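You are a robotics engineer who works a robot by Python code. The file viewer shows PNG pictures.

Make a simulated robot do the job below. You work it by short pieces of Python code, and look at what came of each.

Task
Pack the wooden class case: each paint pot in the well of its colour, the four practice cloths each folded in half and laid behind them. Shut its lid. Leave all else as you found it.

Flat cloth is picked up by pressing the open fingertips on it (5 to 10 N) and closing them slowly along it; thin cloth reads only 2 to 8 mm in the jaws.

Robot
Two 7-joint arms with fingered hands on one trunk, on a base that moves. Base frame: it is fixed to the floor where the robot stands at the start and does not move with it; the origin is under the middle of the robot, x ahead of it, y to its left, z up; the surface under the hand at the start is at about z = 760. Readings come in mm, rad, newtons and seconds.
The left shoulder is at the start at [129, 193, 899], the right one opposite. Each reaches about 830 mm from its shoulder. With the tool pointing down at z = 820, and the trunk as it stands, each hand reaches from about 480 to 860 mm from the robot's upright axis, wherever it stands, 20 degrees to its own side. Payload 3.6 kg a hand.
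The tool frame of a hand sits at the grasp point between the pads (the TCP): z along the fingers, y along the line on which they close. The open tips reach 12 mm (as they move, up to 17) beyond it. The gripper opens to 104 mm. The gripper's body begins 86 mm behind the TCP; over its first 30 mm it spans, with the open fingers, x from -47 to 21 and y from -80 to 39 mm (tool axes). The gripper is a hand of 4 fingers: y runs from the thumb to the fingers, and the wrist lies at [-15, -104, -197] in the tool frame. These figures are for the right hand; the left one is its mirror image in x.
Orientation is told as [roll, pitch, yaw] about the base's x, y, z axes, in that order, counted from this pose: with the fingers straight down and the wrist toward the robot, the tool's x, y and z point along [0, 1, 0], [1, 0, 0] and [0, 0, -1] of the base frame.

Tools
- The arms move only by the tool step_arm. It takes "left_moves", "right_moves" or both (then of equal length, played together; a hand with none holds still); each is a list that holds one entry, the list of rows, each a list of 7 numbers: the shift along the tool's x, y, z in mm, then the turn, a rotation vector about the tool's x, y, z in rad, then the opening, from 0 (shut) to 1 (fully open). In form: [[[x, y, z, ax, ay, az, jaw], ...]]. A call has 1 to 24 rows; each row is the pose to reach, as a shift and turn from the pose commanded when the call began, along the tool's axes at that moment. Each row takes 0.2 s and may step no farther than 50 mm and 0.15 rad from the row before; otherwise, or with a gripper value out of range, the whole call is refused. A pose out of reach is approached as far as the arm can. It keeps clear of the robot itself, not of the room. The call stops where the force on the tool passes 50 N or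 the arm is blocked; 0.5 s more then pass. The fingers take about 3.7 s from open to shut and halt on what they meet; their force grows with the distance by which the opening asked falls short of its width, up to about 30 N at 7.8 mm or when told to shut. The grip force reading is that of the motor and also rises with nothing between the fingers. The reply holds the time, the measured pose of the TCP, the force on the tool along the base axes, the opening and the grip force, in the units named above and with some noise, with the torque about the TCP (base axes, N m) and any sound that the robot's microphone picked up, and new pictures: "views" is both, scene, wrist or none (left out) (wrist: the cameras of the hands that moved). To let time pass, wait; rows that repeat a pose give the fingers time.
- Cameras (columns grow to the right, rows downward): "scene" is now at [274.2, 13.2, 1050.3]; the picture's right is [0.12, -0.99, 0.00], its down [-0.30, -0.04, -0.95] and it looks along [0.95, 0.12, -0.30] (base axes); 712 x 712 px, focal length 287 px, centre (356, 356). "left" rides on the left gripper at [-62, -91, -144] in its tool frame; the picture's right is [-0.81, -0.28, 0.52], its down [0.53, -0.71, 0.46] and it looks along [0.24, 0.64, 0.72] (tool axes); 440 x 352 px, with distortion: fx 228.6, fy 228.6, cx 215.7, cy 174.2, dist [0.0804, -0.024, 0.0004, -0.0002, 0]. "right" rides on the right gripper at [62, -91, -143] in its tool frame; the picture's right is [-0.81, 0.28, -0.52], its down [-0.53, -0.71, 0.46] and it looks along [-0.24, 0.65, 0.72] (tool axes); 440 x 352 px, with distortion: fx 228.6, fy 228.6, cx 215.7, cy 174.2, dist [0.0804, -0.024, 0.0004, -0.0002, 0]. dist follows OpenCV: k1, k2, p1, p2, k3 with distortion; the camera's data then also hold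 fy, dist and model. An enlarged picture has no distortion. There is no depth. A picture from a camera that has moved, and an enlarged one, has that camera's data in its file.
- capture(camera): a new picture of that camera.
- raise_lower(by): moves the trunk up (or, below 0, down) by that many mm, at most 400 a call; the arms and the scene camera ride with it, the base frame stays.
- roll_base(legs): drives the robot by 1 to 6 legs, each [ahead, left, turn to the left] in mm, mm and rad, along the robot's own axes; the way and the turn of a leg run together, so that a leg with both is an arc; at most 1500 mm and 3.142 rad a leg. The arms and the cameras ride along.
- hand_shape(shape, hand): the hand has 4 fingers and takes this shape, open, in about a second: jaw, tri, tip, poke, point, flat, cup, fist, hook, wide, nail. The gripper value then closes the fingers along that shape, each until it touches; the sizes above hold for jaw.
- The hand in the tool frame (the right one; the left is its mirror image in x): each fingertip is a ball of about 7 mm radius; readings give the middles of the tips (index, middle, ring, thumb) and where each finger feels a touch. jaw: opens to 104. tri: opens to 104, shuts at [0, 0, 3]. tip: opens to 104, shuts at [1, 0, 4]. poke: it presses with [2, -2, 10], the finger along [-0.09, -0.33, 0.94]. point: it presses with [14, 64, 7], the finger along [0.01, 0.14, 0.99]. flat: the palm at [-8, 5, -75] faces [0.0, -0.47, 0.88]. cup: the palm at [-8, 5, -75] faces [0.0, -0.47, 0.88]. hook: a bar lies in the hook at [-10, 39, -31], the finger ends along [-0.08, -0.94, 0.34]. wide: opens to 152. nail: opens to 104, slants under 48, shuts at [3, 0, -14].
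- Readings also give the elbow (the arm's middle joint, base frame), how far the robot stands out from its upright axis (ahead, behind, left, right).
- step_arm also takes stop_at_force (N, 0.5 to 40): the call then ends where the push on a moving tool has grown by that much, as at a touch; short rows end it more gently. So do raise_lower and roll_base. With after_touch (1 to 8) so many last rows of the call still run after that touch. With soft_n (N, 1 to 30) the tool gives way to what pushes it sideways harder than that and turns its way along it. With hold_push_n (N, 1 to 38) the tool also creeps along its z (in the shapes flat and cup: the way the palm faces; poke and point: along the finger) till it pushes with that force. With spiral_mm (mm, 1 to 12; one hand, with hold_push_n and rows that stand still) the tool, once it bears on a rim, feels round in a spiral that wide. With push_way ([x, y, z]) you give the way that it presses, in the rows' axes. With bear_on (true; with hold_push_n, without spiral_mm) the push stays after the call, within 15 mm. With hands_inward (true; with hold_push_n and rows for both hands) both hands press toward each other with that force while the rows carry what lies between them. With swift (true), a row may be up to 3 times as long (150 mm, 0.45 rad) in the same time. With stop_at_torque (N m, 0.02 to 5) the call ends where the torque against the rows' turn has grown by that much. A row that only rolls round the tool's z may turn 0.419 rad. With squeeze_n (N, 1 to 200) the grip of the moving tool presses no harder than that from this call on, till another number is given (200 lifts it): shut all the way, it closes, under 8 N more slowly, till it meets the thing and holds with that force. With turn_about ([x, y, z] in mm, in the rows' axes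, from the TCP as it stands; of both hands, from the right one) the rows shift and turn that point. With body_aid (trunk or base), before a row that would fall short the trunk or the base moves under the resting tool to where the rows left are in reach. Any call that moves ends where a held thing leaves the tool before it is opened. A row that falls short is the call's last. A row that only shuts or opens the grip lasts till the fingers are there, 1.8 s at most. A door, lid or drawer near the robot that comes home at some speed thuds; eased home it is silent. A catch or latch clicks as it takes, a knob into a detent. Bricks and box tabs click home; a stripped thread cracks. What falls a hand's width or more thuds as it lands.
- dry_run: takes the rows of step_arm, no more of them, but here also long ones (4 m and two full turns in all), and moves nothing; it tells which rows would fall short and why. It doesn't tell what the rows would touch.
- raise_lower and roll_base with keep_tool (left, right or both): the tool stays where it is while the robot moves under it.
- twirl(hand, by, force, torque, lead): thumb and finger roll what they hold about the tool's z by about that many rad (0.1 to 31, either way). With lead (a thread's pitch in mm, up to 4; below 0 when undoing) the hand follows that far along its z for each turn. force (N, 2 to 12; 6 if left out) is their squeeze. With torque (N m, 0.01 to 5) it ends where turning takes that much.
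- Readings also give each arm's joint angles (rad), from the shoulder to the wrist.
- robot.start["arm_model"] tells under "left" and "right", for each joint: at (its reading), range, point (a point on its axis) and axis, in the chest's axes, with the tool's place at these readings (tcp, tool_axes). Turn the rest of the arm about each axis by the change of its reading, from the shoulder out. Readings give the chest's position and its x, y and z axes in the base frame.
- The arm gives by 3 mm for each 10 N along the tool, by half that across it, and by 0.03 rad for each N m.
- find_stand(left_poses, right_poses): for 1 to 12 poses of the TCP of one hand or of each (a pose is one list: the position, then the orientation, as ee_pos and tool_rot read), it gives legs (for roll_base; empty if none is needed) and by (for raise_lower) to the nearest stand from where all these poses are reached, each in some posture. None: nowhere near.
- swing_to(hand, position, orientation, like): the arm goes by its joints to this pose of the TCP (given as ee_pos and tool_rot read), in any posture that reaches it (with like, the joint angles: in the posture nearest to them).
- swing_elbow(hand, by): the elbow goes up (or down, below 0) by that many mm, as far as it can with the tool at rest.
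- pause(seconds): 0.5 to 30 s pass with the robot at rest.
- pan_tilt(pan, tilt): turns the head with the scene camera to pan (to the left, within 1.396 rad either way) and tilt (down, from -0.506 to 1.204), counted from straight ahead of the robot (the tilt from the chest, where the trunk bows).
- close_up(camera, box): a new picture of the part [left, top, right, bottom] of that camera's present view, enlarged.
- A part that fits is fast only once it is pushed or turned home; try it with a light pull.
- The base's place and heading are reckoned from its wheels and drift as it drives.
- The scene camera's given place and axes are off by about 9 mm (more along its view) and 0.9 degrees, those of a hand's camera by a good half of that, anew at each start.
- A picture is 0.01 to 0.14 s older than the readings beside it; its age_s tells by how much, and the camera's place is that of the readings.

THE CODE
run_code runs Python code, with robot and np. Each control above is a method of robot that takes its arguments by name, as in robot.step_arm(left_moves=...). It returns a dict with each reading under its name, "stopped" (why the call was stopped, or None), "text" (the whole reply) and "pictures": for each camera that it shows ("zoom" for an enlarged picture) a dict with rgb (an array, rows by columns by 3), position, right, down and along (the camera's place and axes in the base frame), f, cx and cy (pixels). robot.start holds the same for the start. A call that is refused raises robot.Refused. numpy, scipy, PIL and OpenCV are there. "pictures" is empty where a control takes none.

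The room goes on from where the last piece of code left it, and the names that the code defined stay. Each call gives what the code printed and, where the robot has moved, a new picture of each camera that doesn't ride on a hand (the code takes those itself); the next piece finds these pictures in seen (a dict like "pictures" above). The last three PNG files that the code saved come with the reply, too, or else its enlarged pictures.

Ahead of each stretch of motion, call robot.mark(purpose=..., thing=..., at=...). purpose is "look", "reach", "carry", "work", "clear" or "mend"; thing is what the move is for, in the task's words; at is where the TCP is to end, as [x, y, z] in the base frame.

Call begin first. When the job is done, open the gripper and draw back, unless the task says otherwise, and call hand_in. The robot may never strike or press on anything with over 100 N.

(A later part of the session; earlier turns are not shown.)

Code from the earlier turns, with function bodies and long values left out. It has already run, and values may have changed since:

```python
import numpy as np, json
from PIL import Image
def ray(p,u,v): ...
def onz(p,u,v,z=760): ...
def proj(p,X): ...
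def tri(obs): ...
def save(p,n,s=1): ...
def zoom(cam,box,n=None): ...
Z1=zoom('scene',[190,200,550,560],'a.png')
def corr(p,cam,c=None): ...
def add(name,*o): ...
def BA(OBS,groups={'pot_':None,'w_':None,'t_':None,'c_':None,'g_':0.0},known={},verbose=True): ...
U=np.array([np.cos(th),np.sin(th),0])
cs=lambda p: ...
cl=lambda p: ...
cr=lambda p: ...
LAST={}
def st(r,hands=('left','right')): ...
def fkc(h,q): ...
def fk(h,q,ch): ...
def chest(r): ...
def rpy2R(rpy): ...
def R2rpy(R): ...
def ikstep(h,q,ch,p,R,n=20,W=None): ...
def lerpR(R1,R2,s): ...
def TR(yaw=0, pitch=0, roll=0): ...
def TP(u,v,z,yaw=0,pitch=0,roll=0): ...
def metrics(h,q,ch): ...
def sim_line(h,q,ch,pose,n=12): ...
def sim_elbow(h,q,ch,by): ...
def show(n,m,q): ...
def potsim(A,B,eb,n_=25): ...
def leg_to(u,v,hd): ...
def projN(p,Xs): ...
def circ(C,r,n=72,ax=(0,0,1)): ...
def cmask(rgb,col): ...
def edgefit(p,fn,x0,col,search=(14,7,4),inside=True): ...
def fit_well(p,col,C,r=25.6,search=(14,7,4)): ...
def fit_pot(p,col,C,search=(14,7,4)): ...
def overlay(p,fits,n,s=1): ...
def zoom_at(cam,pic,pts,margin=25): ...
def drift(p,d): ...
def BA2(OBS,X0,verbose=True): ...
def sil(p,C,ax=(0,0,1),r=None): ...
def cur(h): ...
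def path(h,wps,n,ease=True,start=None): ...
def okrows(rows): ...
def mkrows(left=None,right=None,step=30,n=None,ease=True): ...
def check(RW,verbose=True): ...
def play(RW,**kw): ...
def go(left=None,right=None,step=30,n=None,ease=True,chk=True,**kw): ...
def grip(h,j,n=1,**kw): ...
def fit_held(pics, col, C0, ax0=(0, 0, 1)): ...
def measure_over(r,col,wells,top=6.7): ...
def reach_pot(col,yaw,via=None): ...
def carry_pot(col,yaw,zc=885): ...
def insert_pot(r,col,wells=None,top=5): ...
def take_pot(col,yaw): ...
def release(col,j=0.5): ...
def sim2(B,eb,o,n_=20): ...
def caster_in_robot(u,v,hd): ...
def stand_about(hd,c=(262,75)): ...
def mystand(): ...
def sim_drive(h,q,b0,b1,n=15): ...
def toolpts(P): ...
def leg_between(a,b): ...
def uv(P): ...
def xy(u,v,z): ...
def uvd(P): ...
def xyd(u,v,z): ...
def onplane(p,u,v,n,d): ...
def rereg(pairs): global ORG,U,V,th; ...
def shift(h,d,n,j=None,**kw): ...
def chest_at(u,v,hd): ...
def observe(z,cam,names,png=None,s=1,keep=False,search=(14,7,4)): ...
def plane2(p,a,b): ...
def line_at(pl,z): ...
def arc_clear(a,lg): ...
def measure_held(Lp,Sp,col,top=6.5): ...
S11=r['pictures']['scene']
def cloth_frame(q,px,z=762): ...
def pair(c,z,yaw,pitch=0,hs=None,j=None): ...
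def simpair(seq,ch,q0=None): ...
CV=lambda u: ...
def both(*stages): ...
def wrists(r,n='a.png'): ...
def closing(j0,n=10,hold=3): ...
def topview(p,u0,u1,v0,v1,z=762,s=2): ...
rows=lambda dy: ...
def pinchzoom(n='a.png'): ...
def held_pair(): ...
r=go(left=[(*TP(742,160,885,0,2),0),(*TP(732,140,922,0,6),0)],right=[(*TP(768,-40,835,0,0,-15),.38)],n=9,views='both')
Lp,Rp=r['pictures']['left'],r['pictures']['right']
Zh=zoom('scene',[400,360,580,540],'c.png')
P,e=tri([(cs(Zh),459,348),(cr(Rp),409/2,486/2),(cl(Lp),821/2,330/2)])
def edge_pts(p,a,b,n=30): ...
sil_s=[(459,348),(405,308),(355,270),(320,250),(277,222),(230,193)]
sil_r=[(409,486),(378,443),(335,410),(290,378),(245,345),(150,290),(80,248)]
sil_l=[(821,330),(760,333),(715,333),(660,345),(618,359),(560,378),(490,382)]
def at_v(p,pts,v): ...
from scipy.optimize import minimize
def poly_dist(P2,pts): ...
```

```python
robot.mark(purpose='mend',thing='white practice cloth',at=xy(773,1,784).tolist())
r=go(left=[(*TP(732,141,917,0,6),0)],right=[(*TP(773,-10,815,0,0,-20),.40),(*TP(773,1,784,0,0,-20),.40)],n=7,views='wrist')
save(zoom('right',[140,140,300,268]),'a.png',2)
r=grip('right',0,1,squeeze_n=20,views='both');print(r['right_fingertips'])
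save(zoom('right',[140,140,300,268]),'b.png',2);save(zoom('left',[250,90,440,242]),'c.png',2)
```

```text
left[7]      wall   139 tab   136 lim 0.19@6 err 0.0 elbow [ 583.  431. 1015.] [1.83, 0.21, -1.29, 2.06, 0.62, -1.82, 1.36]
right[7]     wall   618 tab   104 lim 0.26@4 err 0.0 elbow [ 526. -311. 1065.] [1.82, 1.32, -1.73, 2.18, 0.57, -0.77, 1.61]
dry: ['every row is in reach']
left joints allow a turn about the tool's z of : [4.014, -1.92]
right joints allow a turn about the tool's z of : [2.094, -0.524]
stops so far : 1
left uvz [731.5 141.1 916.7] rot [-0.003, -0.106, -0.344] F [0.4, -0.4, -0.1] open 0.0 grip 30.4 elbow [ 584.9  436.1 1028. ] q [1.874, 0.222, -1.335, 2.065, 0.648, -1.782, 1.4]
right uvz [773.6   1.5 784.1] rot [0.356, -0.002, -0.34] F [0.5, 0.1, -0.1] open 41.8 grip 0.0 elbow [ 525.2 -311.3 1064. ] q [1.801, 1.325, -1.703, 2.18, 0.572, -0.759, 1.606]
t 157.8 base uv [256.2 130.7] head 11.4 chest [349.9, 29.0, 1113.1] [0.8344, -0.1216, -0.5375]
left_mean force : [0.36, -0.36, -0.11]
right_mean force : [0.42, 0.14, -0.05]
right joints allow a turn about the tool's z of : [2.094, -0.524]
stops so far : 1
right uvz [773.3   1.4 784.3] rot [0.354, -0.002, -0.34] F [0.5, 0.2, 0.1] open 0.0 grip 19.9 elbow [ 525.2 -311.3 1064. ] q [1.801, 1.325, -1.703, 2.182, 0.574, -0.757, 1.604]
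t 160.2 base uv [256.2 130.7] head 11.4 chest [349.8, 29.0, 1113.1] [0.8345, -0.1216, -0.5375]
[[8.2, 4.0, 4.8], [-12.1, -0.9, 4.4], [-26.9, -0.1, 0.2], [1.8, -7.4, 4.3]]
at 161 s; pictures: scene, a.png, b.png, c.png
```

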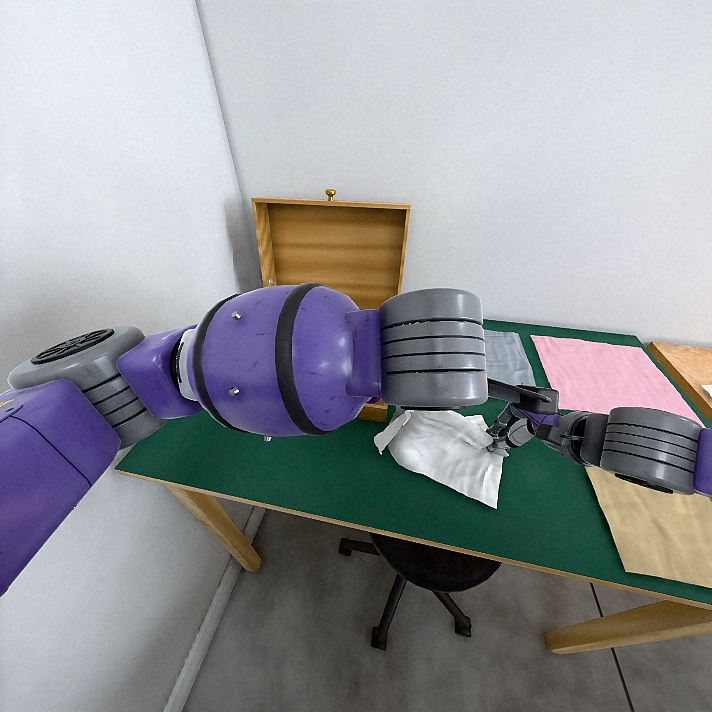

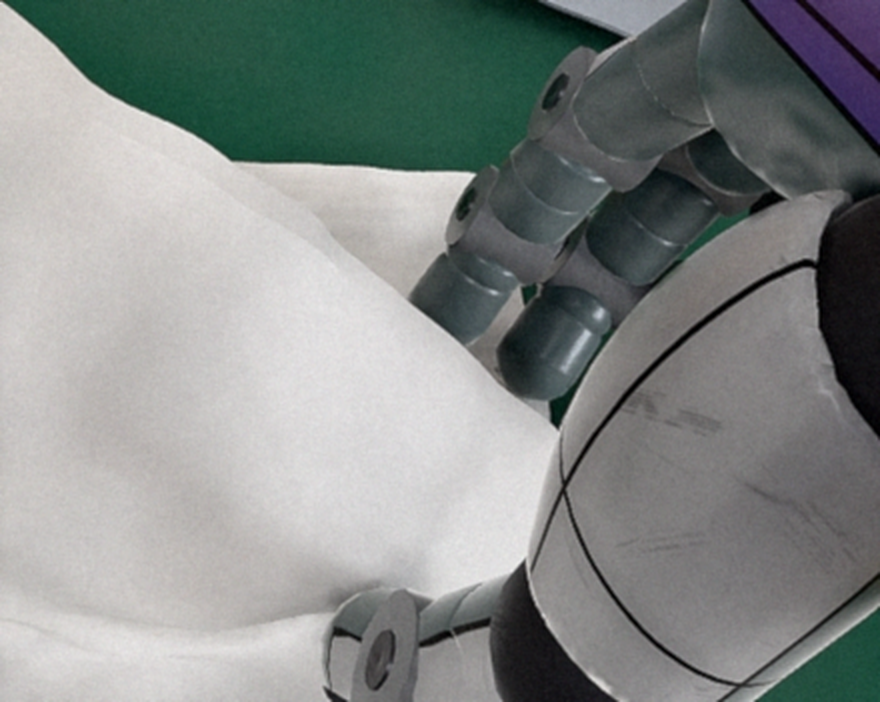

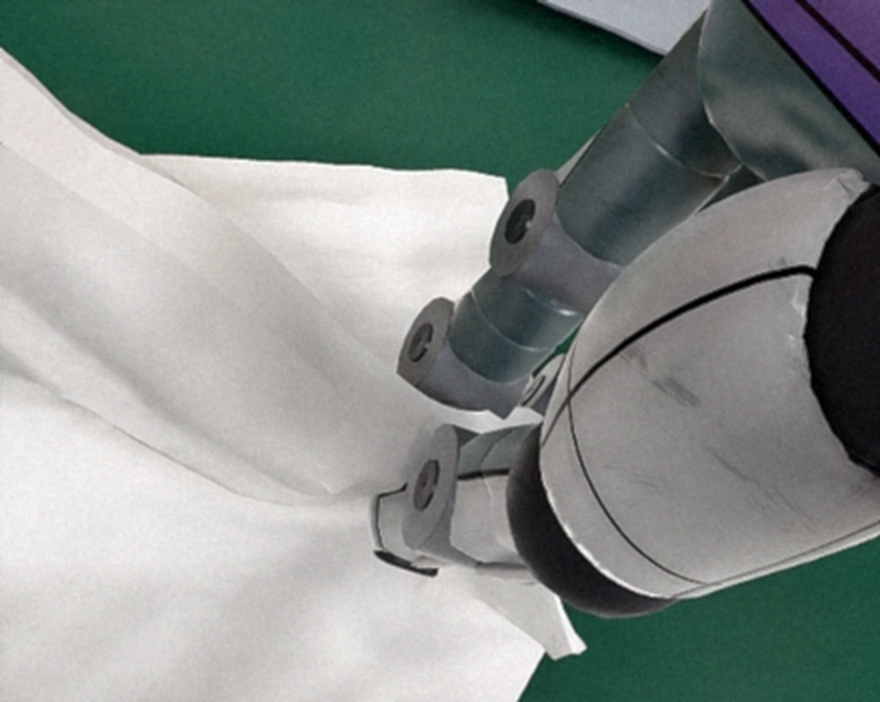

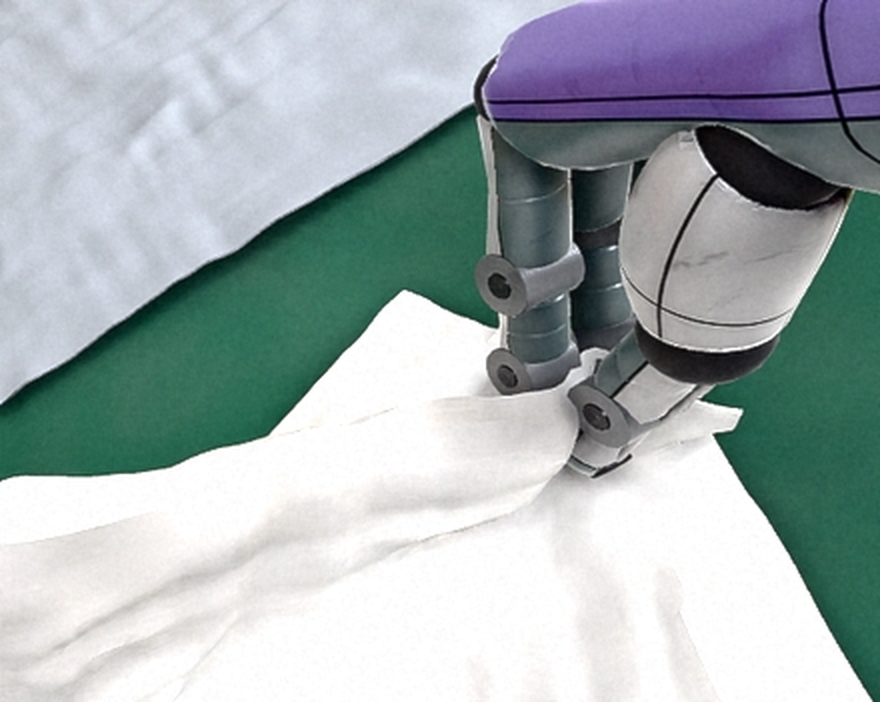

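```python
robot.mark(purpose='work',thing='white practice cloth (fold)',at=xy(790,-38,928).tolist())
r=go(left=[(*TP(790,152,928,0,10),0)],right=[(*TP(778,-22,850,0,4,-12),0),(*TP(790,-38,928,0,10,0),0)],n=11,views='both')
print(r['left_fingertips'],r['right_fingertips'])
Lp,Rp=r['pictures']['left'],r['pictures']['right'];save(Lp,'a.png',2);save(Rp,'b.png',2);Zh=zoom('scene',[360,310,600,550],'c.png')
```

```text
left[11]     wall   129 tab   149 lim 0.23@6 err 0.1 elbow [ 585.  441. 1038.] [1.91, 0.24, -1.33, 1.91, 0.6, -1.64, 1.3]
right[11]    wall   618 tab   112 lim 0.14@4 err 0.0 elbow [ 527. -314. 1101.] [2.12, 1.35, -1.54, 2.37, 0.79, -1.32, 1.32]
dry: ['every row is in reach']
left joints allow a turn about the tool's z of : [3.142, -1.92]
right joints allow a turn about the tool's z of : [1.745, -4.014]
stops so far : 1
left uvz [790.  152.3 928.6] rot [0.003, -0.176, -0.337] F [0.2, -0.3, -0.2] open 0.0 grip 29.9 elbow [ 585.8  439.6 1040. ] q [1.913, 0.232, -1.335, 1.911, 0.602, -1.644, 1.304]
right uvz [790.1 -38.  928.5] rot [-0.002, -0.173, -0.342] F [0.5, 0.0, -0.2] open 0.0 grip 19.8 elbow [ 527.1 -313.7 1098. ] q [2.068, 1.344, -1.484, 2.368, 0.791, -1.337, 1.307]
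t 163.6 base uv [256.2 130.7] head 11.4 chest [349.9, 29.0, 1113.0] [0.8344, -0.1216, -0.5376]
[[-1.5, 11.6, 3.2], [11.7, 0.0, 3.9], [27.7, 1.3, 1.1], [-0.9, -1.1, 2.0]] [[7.5, 4.0, 4.6], [-12.5, -1.1, 3.8], [-26.9, -0.1, 0.2], [-0.3, -7.2, 4.0]]
at 165 s; pictures: scene, a.png, b.png, c.png
```

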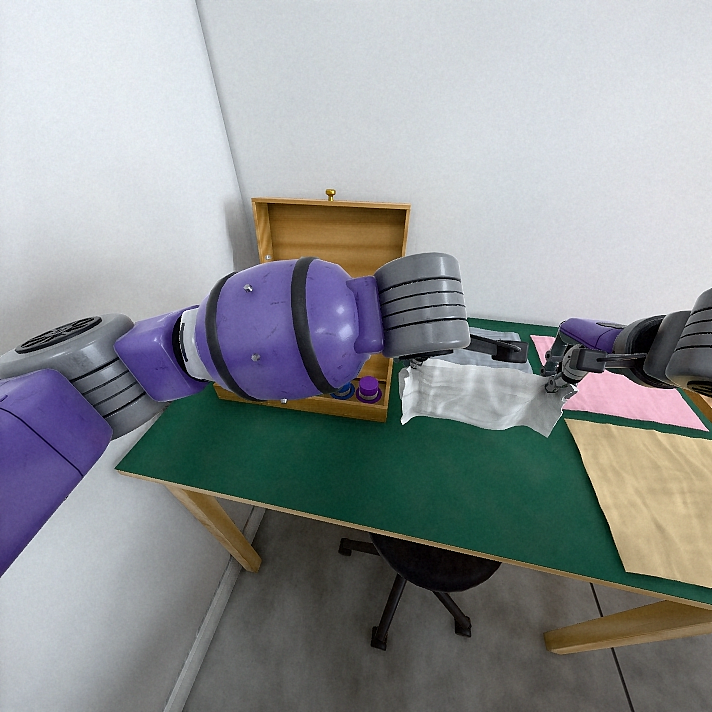

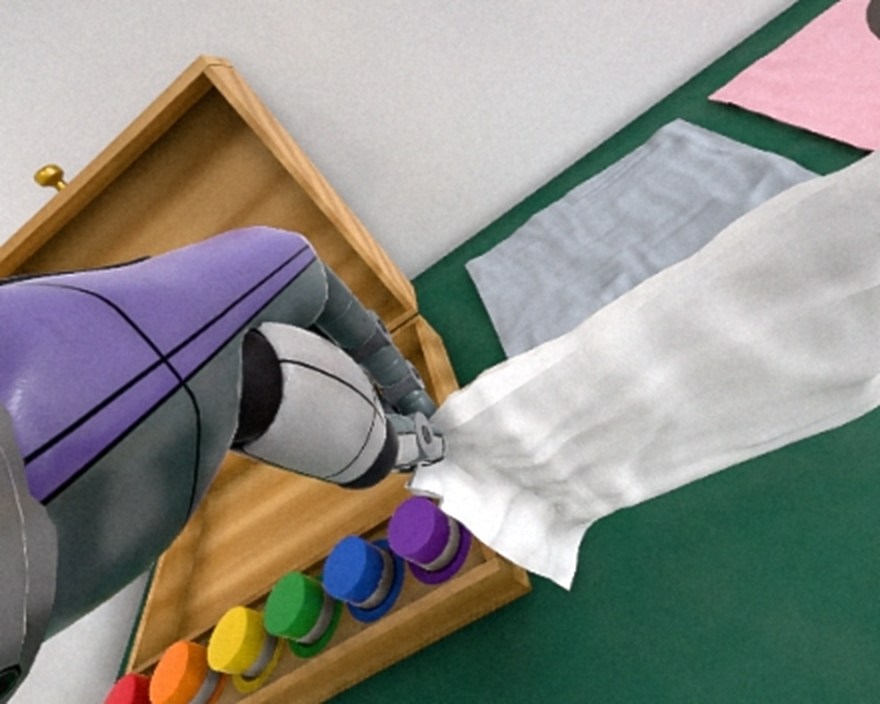

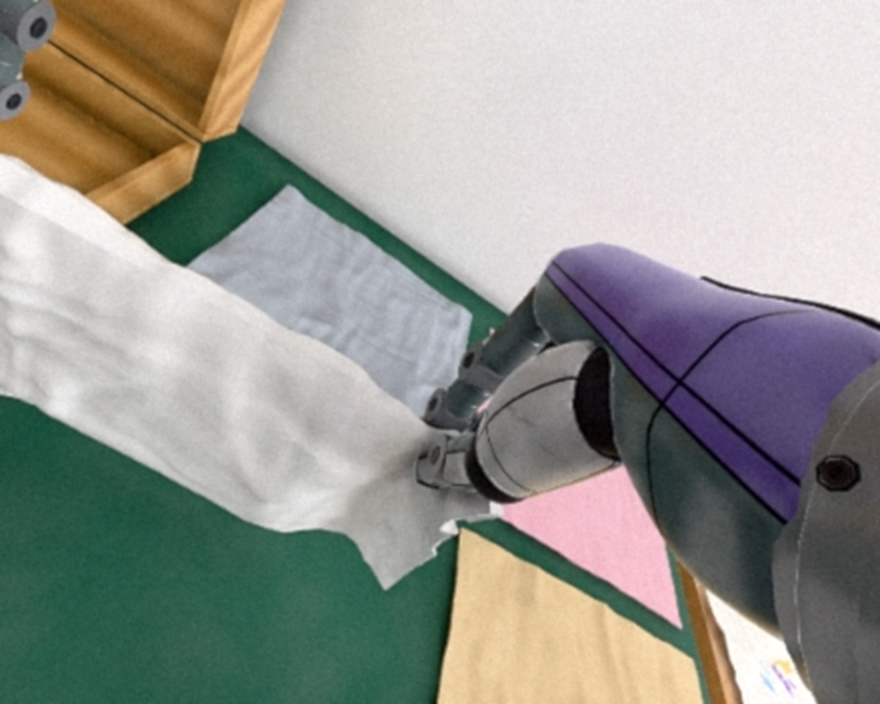

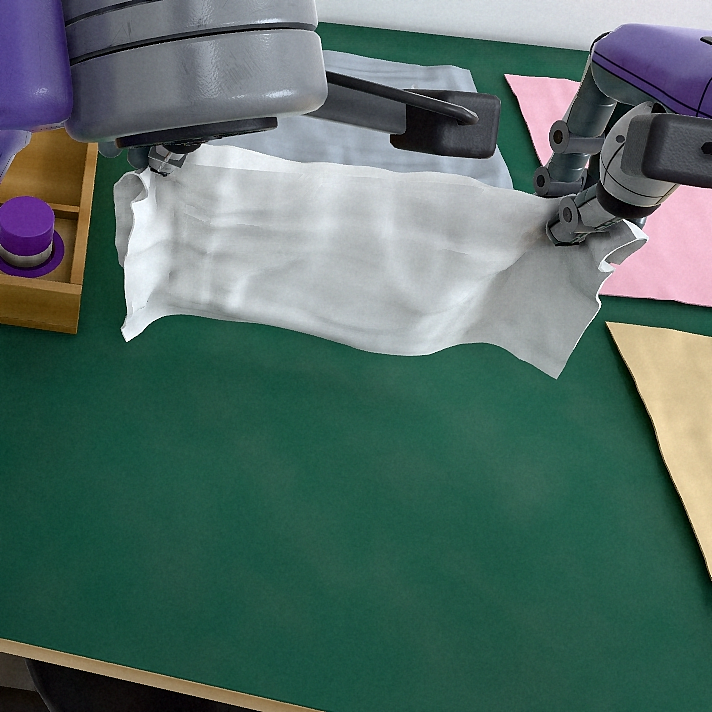

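```python
for n,ob in [('nearL',[(cs(Zh),127,341),(cl(Lp),570/2,590/2)]),('nearR',[(cs(Zh),556,378),(cr(Rp),386/2,590/2)]),('edge mid',[(cs(Zh),420,355),(cr(Rp),275/2,530/2)]),('edgeL',[(cs(Zh),160,317),(cl(Lp),590/2,525/2)]),('tipR',[(cs(Zh),647,238),(cr(Rp),503/2,515/2)])]:
    P,e=tri(ob);print(n,uv(P),e)
hs=95
seq=[('up',pair((830,150),965,0,14,hs)),('over',pair((930,330),965,2,17,hs)),('back',pair((1010,CV(1010)),920,2,18,hs)),('touch',pair((1010,CV(1010)),880,2,18,hs)),('lay',pair((900,CV(900)),800,2,18,hs))]
Q=simpair(seq,chest(LAST))
```

```text
nearL [771.9 155.2 789.5] [0.3, 0.3]
nearR [787.6 -85.6 801.3] [1.0, 1.0]
edge mid [791.7 -13.7 796.9] [0.0, 0.0]
edgeL [806.5 134.4 772.2] [0.8, 0.8]
tipR [775.9 -69.2 928.8] [0.7, 0.7]
left
up           wall    61 tab   161 lim 0.37@6 err 0.0 elbow [ 554.  509. 1056.] [1.94, 0.48, -1.25, 1.92, 0.67, -1.47, 1.13]
over         wall    12 tab   180 lim 0.56@6 err 0.0 elbow [ 515.  558. 1061.] [1.94, 0.68, -1.19, 1.48, 0.83, -1.03, 0.68]
back         wall    13 tab   178 lim 0.85@2 err 0.1 elbow [ 559.  502. 1054.] [1.94, 0.45, -1.19, 0.89, 0.97, -0.75, 0.34]
touch        wall    68 tab   157 lim 0.83@4 err 0.0 elbow [ 557.  498. 1036.] [1.88, 0.43, -1.21, 0.86, 0.94, -0.67, 0.35]
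lay          wall    -2 tab    89 lim 0.86@2 err 0.1 elbow [467. 572. 983.] [1.58, 0.77, -1.19, 1.49, 0.55, -0.72, 0.8]
right
up           wall   550 tab   221 lim 0.15@4 err 0.0 elbow [ 614. -240. 1104.] [2.13, 0.98, -1.46, 2.22, 0.75, -1.52, 1.42]
over         wall   375 tab   224 lim 0.32@4 err 0.0 elbow [ 685.  -60. 1104.] [2.14, 0.35, -1.51, 1.5, 0.65, -1.41, 1.37]
back         wall   337 tab   199 lim 0.49@2 err 0.1 elbow [ 679.   23. 1082.] [2.07, 0.08, -1.53, 0.91, 0.62, -1.09, 1.22]
touch        wall   337 tab   168 lim 0.47@2 err 0.0 elbow [ 676.   27. 1062.] [2.01, 0.07, -1.56, 0.88, 0.57, -1.04, 1.27]
lay          wall   337 tab    95 lim 0.49@2 err 0.1 elbow [ 673.  -25. 1016.] [1.87, 0.23, -1.66, 1.42, 0.34, -1.31, 1.62]
at 165 s; pictures: none, as the robot has not moved
```

```python
p,R=cur('right');P,e=tri([(cs(Zh),622,203),(cr(Rp),488/2,484/2)]);print('thumb ball',(P-p)@R,e)
robot.mark(purpose='carry',thing='white practice cloth',at=pair((912,CV(912)+8),800,2,5,95)['left'][0].tolist())
r=st(robot.swing_elbow(hand='left',by=-60),('left',))
off=8
seq=[pair((850,130),965,0,14,hs,0),pair((945,300),968,2,17,hs,0),pair((1018,CV(1018)+off),950,2,19,hs,0),pair((1028,CV(1028)+off),912,2,19,hs,0)]
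RW=mkrows(**both(*seq),n=22);check(RW)
Q=simpair([(str(i),s_) for i,s_ in enumerate(seq+[pair((912,CV(912)+off),800,2,5,hs)])],chest(LAST))
```

```text
thumb ball [  3.8 -29.9 -44.6] [0.8, 0.8]
stops so far : 1
left uvz [790.3 152.8 928.6] rot [0.003, -0.176, -0.337] F [0.2, -0.1, 0.0] open 0.0 grip 29.8 elbow [574.3 415.3 980. ] q [1.695, 0.155, -1.112, 1.909, 0.419, -1.765, 1.087]
t 165.7 base uv [256.2 130.7] head 11.4 chest [349.9, 29.0, 1113.1] [0.8344, -0.1216, -0.5375]
left[22]     wall    53 tab   105 lim 0.26@6 err 0.0 elbow [ 573.  469. 1037.] [1.86, 0.31, -0.86, 0.7, 0.84, -0.75, 0.1]
right[22]    wall   328 tab   192 lim 0.17@4 err 0.0 elbow [ 671.   51. 1080.] [2.07, -0.01, -1.56, 0.71, 0.64, -0.99, 1.18]
dry: ['every row is in reach']
left
0            wall   109 tab   103 lim 0.25@6 err 0.0 elbow [ 566.  461. 1001.] [1.75, 0.3, -1.0, 1.81, 0.5, -1.58, 0.92]
1            wall    53 tab   125 lim 0.45@6 err 0.0 elbow [ 539.  517. 1019.] [1.78, 0.5, -0.89, 1.43, 0.66, -1.18, 0.56]
2            wall    54 tab   148 lim 0.77@2 err 0.1 elbow [ 567.  484. 1045.] [1.88, 0.37, -0.86, 0.83, 0.82, -0.86, 0.17]
3            wall    86 tab   158 lim 0.66@4 err 0.0 elbow [ 573.  469. 1037.] [1.86, 0.31, -0.87, 0.7, 0.84, -0.75, 0.1]
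4            wall    38 tab   100 lim 0.71@4 err 0.1 elbow [503. 532. 969.] [1.57, 0.58, -0.91, 1.24, 0.78, -0.99, 0.36]
right
0            wall   570 tab   225 lim 0.15@4 err 0.0 elbow [ 604. -252. 1109.] [2.16, 1.03, -1.5, 2.16, 0.77, -1.43, 1.36]
1            wall   405 tab   229 lim 0.38@4 err 0.0 elbow [ 683.  -83. 1110.] [2.16, 0.43, -1.53, 1.51, 0.68, -1.35, 1.34]
2            wall   328 tab   219 lim 0.44@2 err 0.1 elbow [ 676.   37. 1099.] [2.13, 0.04, -1.54, 0.83, 0.67, -1.08, 1.18]
3            wall   328 tab   192 lim 0.39@2 err 0.0 elbow [ 671.   51. 1080.] [2.07, -0.01, -1.56, 0.71, 0.64, -0.99, 1.18]
4            wall   328 tab   127 lim 0.41@2 err 0.1 elbow [ 675.   -1. 1032.] [1.92, 0.16, -1.6, 1.18, 0.66, -1.22, 1.39]
at 166 s; pictures: scene
```

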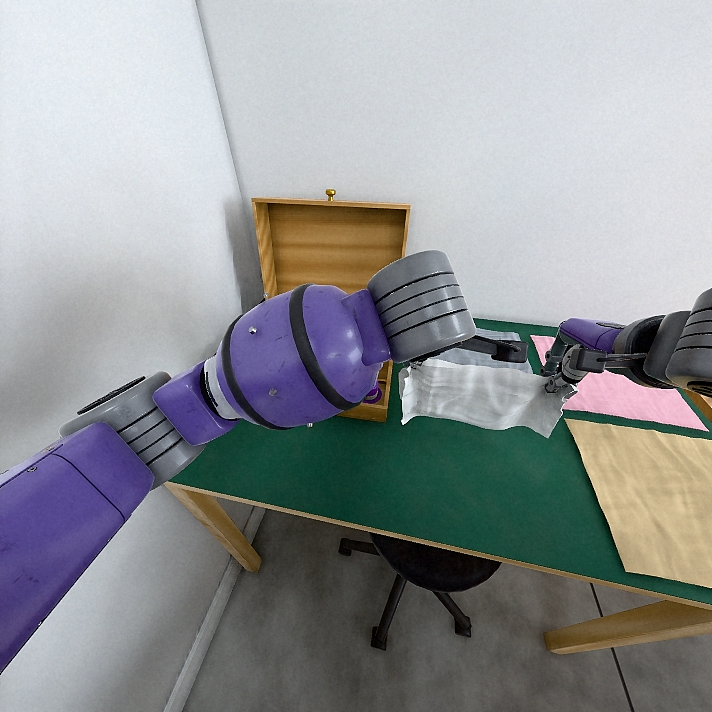

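```python
seq=[pair((800,62),962,0,12,hs,0),pair((865,140),972,0,15,hs,0),pair((955,300),970,2,17,hs,0),pair((1016,CV(1016)+off),952,2,19,hs,0),pair((1026,CV(1026)+off),912,2,19,hs,0)]
r=go(**both(*seq),n=24,views='both')
def look3(r,box=None):
    Lp,Rp=r['pictures']['left'],r['pictures']['right'];wrists(r,'a.png')
    z=zoom_at('scene',r['pictures']['scene'],[xy(790,190,799),xy(790,540,799),xy(1060,540,930),xy(1060,190,930)],12);save(z,'b.png');return Lp,Rp,z
Lp,Rp,Zh=look3(r)
```

```text
left[24]     wall    60 tab   108 lim 0.23@6 err 0.1 elbow [ 572.  472. 1034.] [1.85, 0.32, -0.86, 0.72, 0.83, -0.76, 0.11]
right[24]    wall   328 tab   192 lim 0.15@4 err 0.0 elbow [ 672.   49. 1080.] [2.07, 0.0, -1.56, 0.73, 0.63, -1.0, 1.19]
dry: ['every row is in reach']
left joints allow a turn about the tool's z of : [0.175, -0.873]
right joints allow a turn about the tool's z of : [0.349, -0.698]
stops so far : 1
left uvz [1023.   472.5  913. ] rot [0.005, -0.333, -0.304] F [0.0, -0.2, -0.1] open 0.0 grip 29.7 elbow [ 571.2  474.7 1039. ] q [1.873, 0.339, -0.939, 0.728, 0.862, -0.745, 0.155]
right uvz [1030.5  282.5  911.9] rot [-0.002, -0.332, -0.311] F [0.5, 0.2, -0.2] open 0.0 grip 19.8 elbow [ 671.2   50.7 1080. ] q [2.07, -0.007, -1.569, 0.717, 0.644, -0.991, 1.192]
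t 171.1 base uv [256.2 130.7] head 11.4 chest [350.0, 29.1, 1112.5] [0.8341, -0.1216, -0.538]
at 172 s; pictures: scene, a.png, b.png
```

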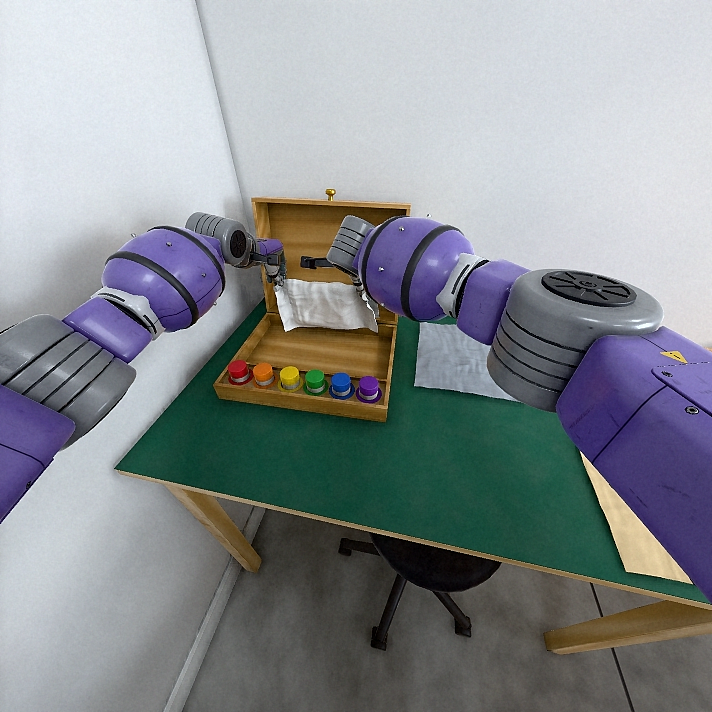

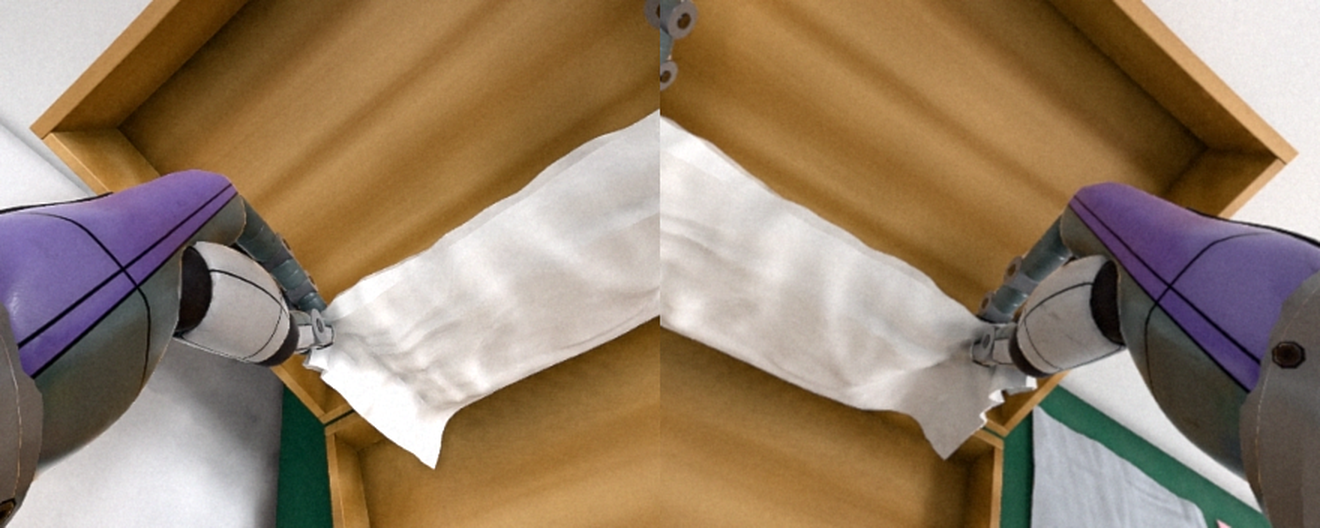

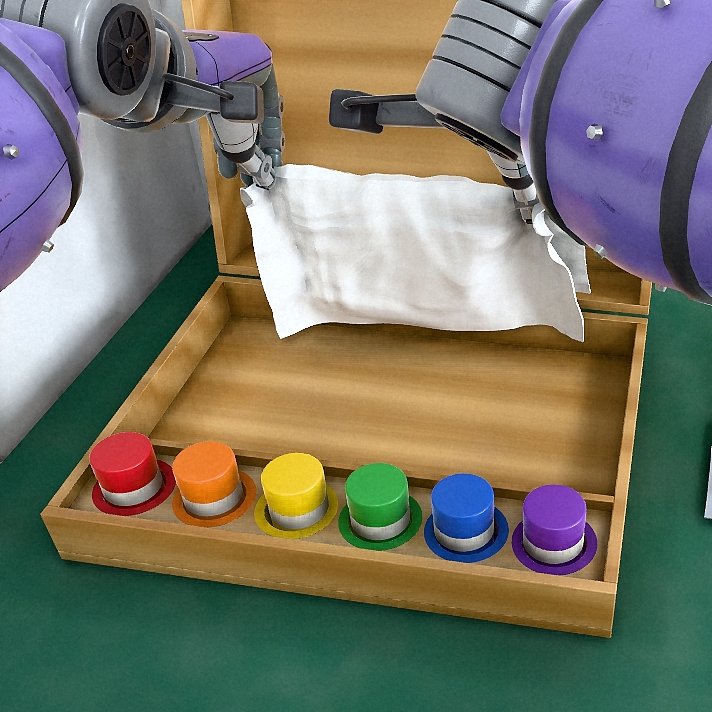

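```python
print('nearL',uv(tri([(cs(Zh),280,338),(cl(Lp),435/1.5,469/1.5)])[0]),'nearR',uv(tri([(cs(Zh),583,341),(cr(Rp),(945-660)/1.5,459/1.5)])[0]),'farR',[uv(onplane(cs(Zh),589,293,U,u_)) for u_ in(1040,1060)])
def lay_seq(u0,z0,u1,z1,off,hs,p0=19,p1=6,yaw=2):
    out=[]
    for fu,fz in((.04,.10),(.22,.25),(.48,.47),(.76,.75),(1,1)):
        u_=u0+(u1-u0)*fu;out.append(pair((u_,CV(u_)+off),z0+(z1-z0)*fz,yaw,p0+(p1-p0)*fu,hs,0))
    return out
r=go(**both(*lay_seq(1026,912,908,798,off,hs)),n=15,views='both')
Lp,Rp,Zh=look3(r)
```

```text
nearL [1006.1  475.6  779.2] nearR [1030.4  240.1  794.9] farR [array([1040. ,  239.4,  831.4]), array([1060. ,  241.6,  818. ])]
left[15]     wall    29 tab   100 lim 0.70@4 err 0.1 elbow [497. 541. 974.] [1.58, 0.62, -0.98, 1.28, 0.79, -0.95, 0.42]
right[15]    wall   328 tab   123 lim 0.40@2 err 0.1 elbow [ 676.   -4. 1032.] [1.92, 0.17, -1.62, 1.22, 0.64, -1.23, 1.43]
dry: ['every row is in reach']
left joints allow a turn about the tool's z of : [1.047, -1.222]
right joints allow a turn about the tool's z of : [0.873, -1.571]
stops so far : 1
left uvz [904.7 467.7 798.1] rot [-0.004, -0.108, -0.314] F [0.3, -0.4, 0.0] open 0.0 grip 29.3 elbow [496.1 542.5 975. ] q [1.585, 0.623, -0.993, 1.276, 0.803, -0.937, 0.419]
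right uvz [911.3 277.9 797.7] rot [0.002, -0.106, -0.306] F [0.5, 0.1, -0.2] open 0.0 grip 19.8 elbow [ 674.9   -4.2 1029. ] q [1.902, 0.169, -1.599, 1.222, 0.625, -1.236, 1.417]
t 175.1 base uv [256.2 130.7] head 11.4 chest [349.9, 29.0, 1113.2] [0.8345, -0.1216, -0.5374]
at 175 s; pictures: scene, a.png, b.png
```

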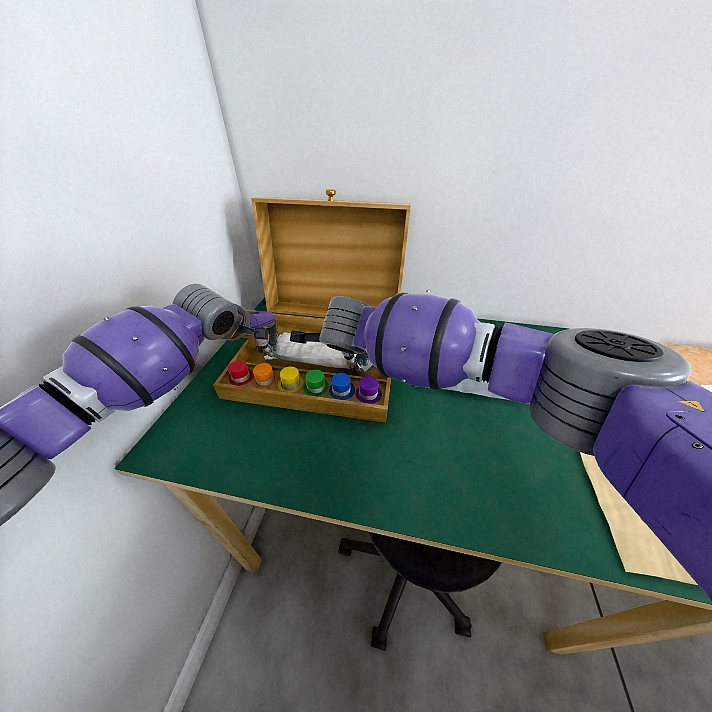

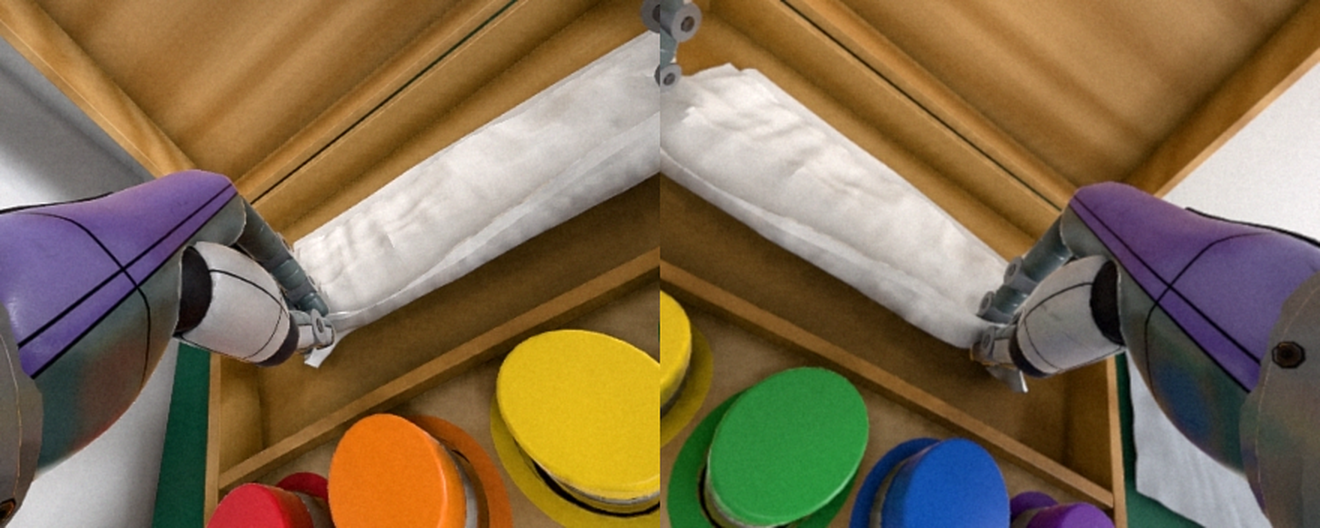

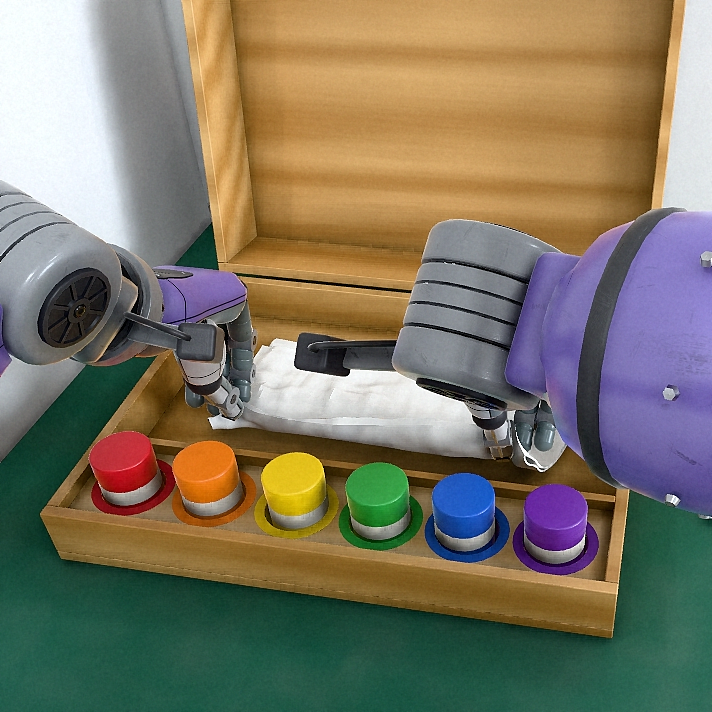

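```python
robot.mark(purpose='clear',thing='white practice cloth',at=pair((890,340),900,2,5,95)['left'][0].tolist())
r=grip(['left','right'],.26,1)
c,hs_=held_pair()
r=go(**both(pair(c+[-2,0,0],835,2,6,hs_,.3),pair(c+[-10,-25,0],885,1,6,hs_+8,.45),pair((900,250),905,0,6,115,.55)),step=20,views='both')
Lp,Rp,Zh=look3(r)
```

```text
left_mean force : [0.26, -0.41, 0.07]
right_mean force : [0.37, 0.08, -0.11]
left joints allow a turn about the tool's z of : [1.047, -1.222]
right joints allow a turn about the tool's z of : [0.873, -1.571]
stops so far : 1
left uvz [904.5 467.8 798. ] rot [-0.004, -0.108, -0.314] F [0.2, -0.4, 0.1] open 28.0 grip 0.0 elbow [496.1 542.5 975. ] q [1.585, 0.623, -0.993, 1.276, 0.803, -0.937, 0.419]
right uvz [911.5 277.8 797.9] rot [0.0, -0.106, -0.306] F [0.4, 0.0, 0.0] open 28.6 grip 0.0 elbow [ 674.9   -4.2 1029. ] q [1.904, 0.169, -1.599, 1.222, 0.625, -1.236, 1.415]
t 176.2 base uv [256.2 130.7] head 11.4 chest [349.8, 29.0, 1113.2] [0.8345, -0.1216, -0.5374]
left[11]     wall    17 tab   108 lim 0.74@6 err 0.0 elbow [ 534.  519. 1011.] [1.75, 0.52, -1.01, 1.49, 0.76, -1.27, 0.62]
right[11]    wall   332 tab   134 lim 0.58@2 err 0.0 elbow [ 666. -148. 1082.] [2.05, 0.64, -1.5, 1.73, 0.78, -1.4, 1.33]
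dry: ['every row is in reach']
left joints allow a turn about the tool's z of : [1.396, -1.745]
right joints allow a turn about the tool's z of : [1.92, -2.269]
stops so far : 1
left uvz [900.6 364.8 905.5] rot [0.007, -0.103, -0.342] F [0.4, -0.3, -0.2] open 56.2 grip 0.0 elbow [ 535.5  518.3 1013. ] q [1.763, 0.513, -1.018, 1.487, 0.761, -1.269, 0.621]
right uvz [899.9 134.9 905.3] rot [0.004, -0.105, -0.337] F [0.1, 0.1, -0.2] open 56.0 grip 0.1 elbow [ 665.8 -148.7 1084. ] q [2.063, 0.642, -1.508, 1.731, 0.789, -1.391, 1.337]
t 178.8 base uv [256.2 130.7] head 11.4 chest [349.8, 29.1, 1113.2] [0.8345, -0.1216, -0.5374]
at 179 s; pictures: scene, a.png, b.png
```

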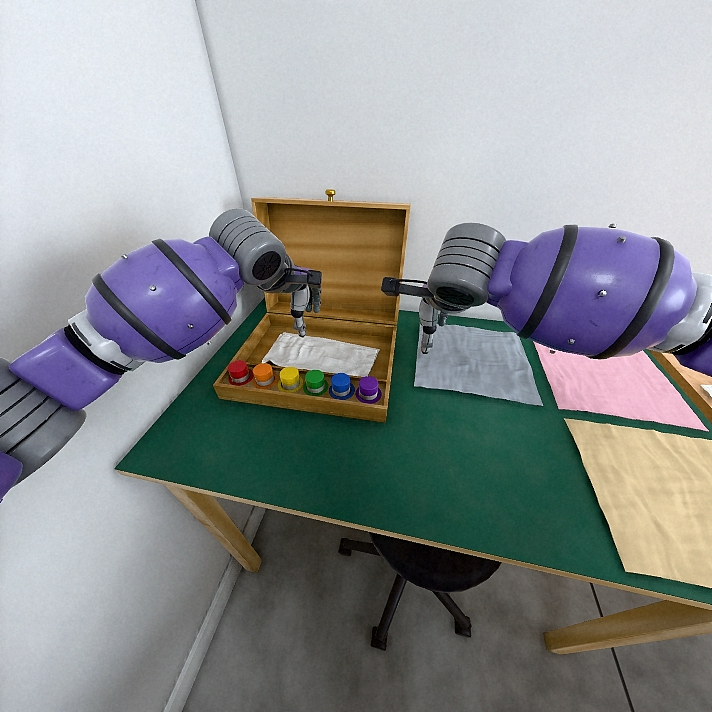

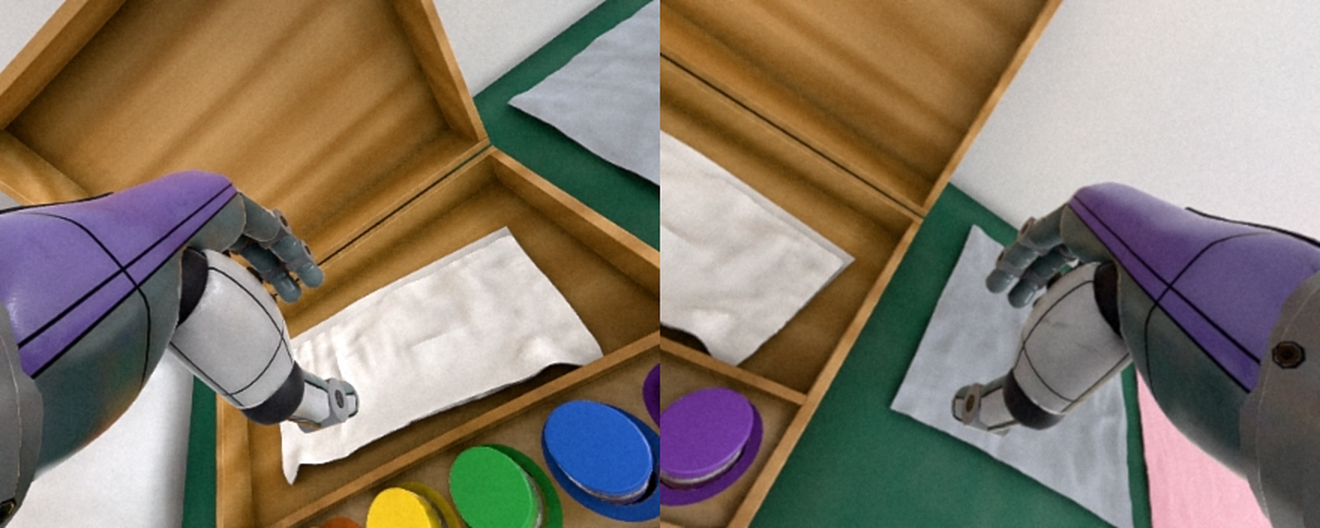

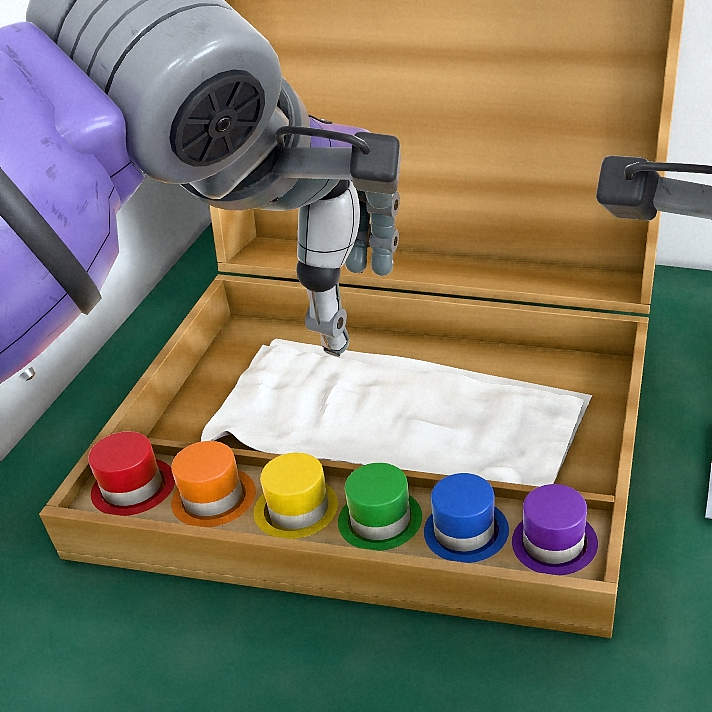

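```python
zl=zoom('left',[170,120,430,328])
Image.fromarray(np.hstack([topview(cs(Zh),850,1070,200,540,770,2),topview(cl(zl),850,1070,200,540,770,2)])).save('a.png')
cG,dG,yG=cloth_frame(cs(S11),[(414.5,386),(543,405.5),(516,331),(419,321)])
cT,dT,yT=cloth_frame(cs(Z1),[(408,397),(654,354),(512,263),(327,286)])
cP,dP,yP=cloth_frame(cs(Z1),[(319,279),(499,258),(423,209),(279,221)])
for stand in [(268,15,0),(275,0,0)]:
    print(stand,caster_in_robot(*stand))
    ch=chest_at(*stand);print([uv(fk(h,LAST[h+'_joint angles'],ch)[0]) for h in('left','right')])
    Q=simpair([('above',pair(cG,830,yG,0,98)),('pinch',pair(cG,772,yG,0,98)),('lift',pair(cG-[20,0,0],900,yG,8,96)),('lift',pair(cG-[90,0,0],965,yG,14,96))],ch)
```

```text
[[898.4, 137.5, 762.0], [897.7, -121.4, 762.0], [1158.1, -120.0, 762.0], [1152.4, 138.6, 762.0]] centre [1026.6    8.7  762. ] width 258.8 depth 257.2 yaw 0.5
[[620.3, -155.3, 762.0], [617.6, -413.2, 762.0], [868.5, -420.5, 762.0], [866.0, -158.4, 762.0]] centre [ 743.1 -286.8  762. ] width 260.0 depth 248.4 yaw -0.0
[[890.0, -155.3, 762.0], [890.2, -414.1, 762.0], [1142.7, -420.3, 762.0], [1145.1, -161.1, 762.0]] centre [1017.  -287.7  762. ] width 259.0 depth 253.9 yaw -0.2
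(268, 15, 0) [260. 107.]
[array([947.4, 116.5, 904.6]), array([ 901.4, -108.4,  904. ])]
left
above        wall   235 tab   130 lim 0.55@2 err 0.1 elbow [ 653.  229. 1024.] [1.84, 0.15, -1.06, 0.71, 0.71, -1.07, 0.55]
pinch        wall   342 tab   107 lim 0.49@2 err 0.1 elbow [ 648.  210. 1006.] [1.78, 0.09, -1.07, 0.56, 0.69, -0.92, 0.53]
lift         wall   287 tab   109 lim 0.52@2 err 0.1 elbow [ 644.  283. 1024.] [1.83, 0.33, -1.06, 1.17, 0.61, -1.22, 0.75]
lift         wall   235 tab   142 lim 0.55@6 err 0.0 elbow [ 626.  335. 1026.] [1.82, 0.5, -1.03, 1.67, 0.56, -1.46, 0.93]
right
above        wall   690 tab   161 lim 0.62@2 err 0.0 elbow [ 657. -216. 1055.] [1.98, 0.22, -1.48, 0.71, 1.07, -0.93, 0.62]
pinch        wall   695 tab   109 lim 0.52@4 err 0.1 elbow [ 654. -194. 1027.] [1.89, 0.14, -1.48, 0.56, 1.06, -0.81, 0.57]
lift         wall   694 tab   115 lim 0.57@2 err 0.1 elbow [ 646. -278. 1081.] [2.06, 0.42, -1.5, 1.17, 0.9, -1.03, 0.9]
lift         wall   694 tab   202 lim 0.78@6 err 0.0 elbow [ 620. -337. 1104.] [2.14, 0.63, -1.48, 1.67, 0.79, -1.23, 1.14]
(275, 0, 0) [253. 122.]
[array([954.4, 101.5, 904.6]), array([ 908.4, -123.4,  904. ])]
left
above        wall   249 tab   129 lim 0.62@2 err 0.1 elbow [ 656.  235. 1017.] [1.82, 0.22, -1.06, 0.82, 0.71, -1.1, 0.57]
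pinch        wall   335 tab   103 lim 0.57@2 err 0.0 elbow [651. 220. 997.] [1.75, 0.17, -1.08, 0.7, 0.68, -0.96, 0.56]
lift         wall   286 tab   106 lim 0.59@2 err 0.1 elbow [ 645.  284. 1020.] [1.81, 0.38, -1.05, 1.23, 0.62, -1.23, 0.75]
lift         wall   236 tab   139 lim 0.55@6 err 0.0 elbow [ 626.  334. 1024.] [1.8, 0.55, -1.01, 1.72, 0.58, -1.46, 0.93]
right
above        wall   695 tab   160 lim 0.62@2 err 0.0 elbow [ 664. -231. 1054.] [1.98, 0.22, -1.49, 0.77, 1.04, -0.96, 0.68]
pinch        wall   695 tab   109 lim 0.56@2 err 0.0 elbow [ 660. -212. 1026.] [1.89, 0.16, -1.5, 0.64, 1.02, -0.84, 0.65]
lift         wall   694 tab   115 lim 0.58@2 err 0.1 elbow [ 654. -289. 1081.] [2.06, 0.4, -1.5, 1.2, 0.88, -1.05, 0.95]
lift         wall   694 tab   202 lim 0.75@6 err 0.0 elbow [ 631. -345. 1105.] [2.14, 0.6, -1.48, 1.69, 0.78, -1.26, 1.18]
at 179 s; pictures: a.png
```

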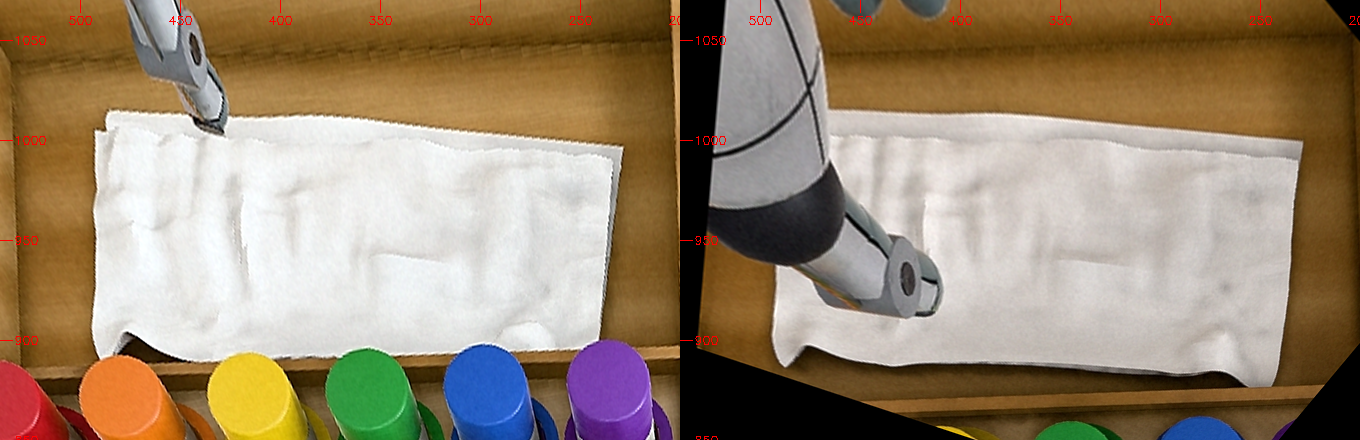

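```python
S_G=(268,15,0);lg=leg_between(mystand(),S_G);print(lg,arc_clear(mystand(),lg))
robot.mark(purpose='reach',thing='grey practice cloth',at=pair(cG,772,0,0,95)['left'][0].tolist())
r=st(robot.roll_base(legs=[lg]));S12=r['pictures']['scene']
Lp=robot.capture(camera='left')['pictures']['left'];Rp=robot.capture(camera='right')['pictures']['right']
Image.fromarray(np.hstack([topview(cs(S12),870,1210,-160,200,762,1.2),topview(cl(Lp),870,1210,-160,200,762,1.2),topview(cr(Rp),870,1210,-160,200,762,1.2)])).save('a.png')
```

```text
[0.2768408971913628, -116.5081634227147, -0.19814695395935086] [[266.0, -28.0], [267.0, 6.0], [266.0, 40.0], [264.0, 73.0], [260.0, 107.0]]
stops so far : 1
left uvz [945.5 123.1 905.2] rot [0.005, -0.103, -0.532] F [0.3, -0.4, 0.1] open 56.2 grip 0.0 elbow [ 615.9  343.1 1012. ] q [1.763, 0.513, -1.018, 1.487, 0.763, -1.269, 0.621]
right uvz [ 901.2 -102.6  905.2] rot [0.002, -0.105, -0.529] F [0.2, -0.1, 0.0] open 56.0 grip 0.1 elbow [ 617.5 -337.8 1083.9] q [2.063, 0.642, -1.508, 1.73, 0.789, -1.391, 1.337]
t 180.6 base uv [269.7  16.9] head 0.4 chest [319.9, -95.9, 1113.2] [0.7963, -0.2777, -0.5374]
at 181 s; pictures: scene, a.png
```

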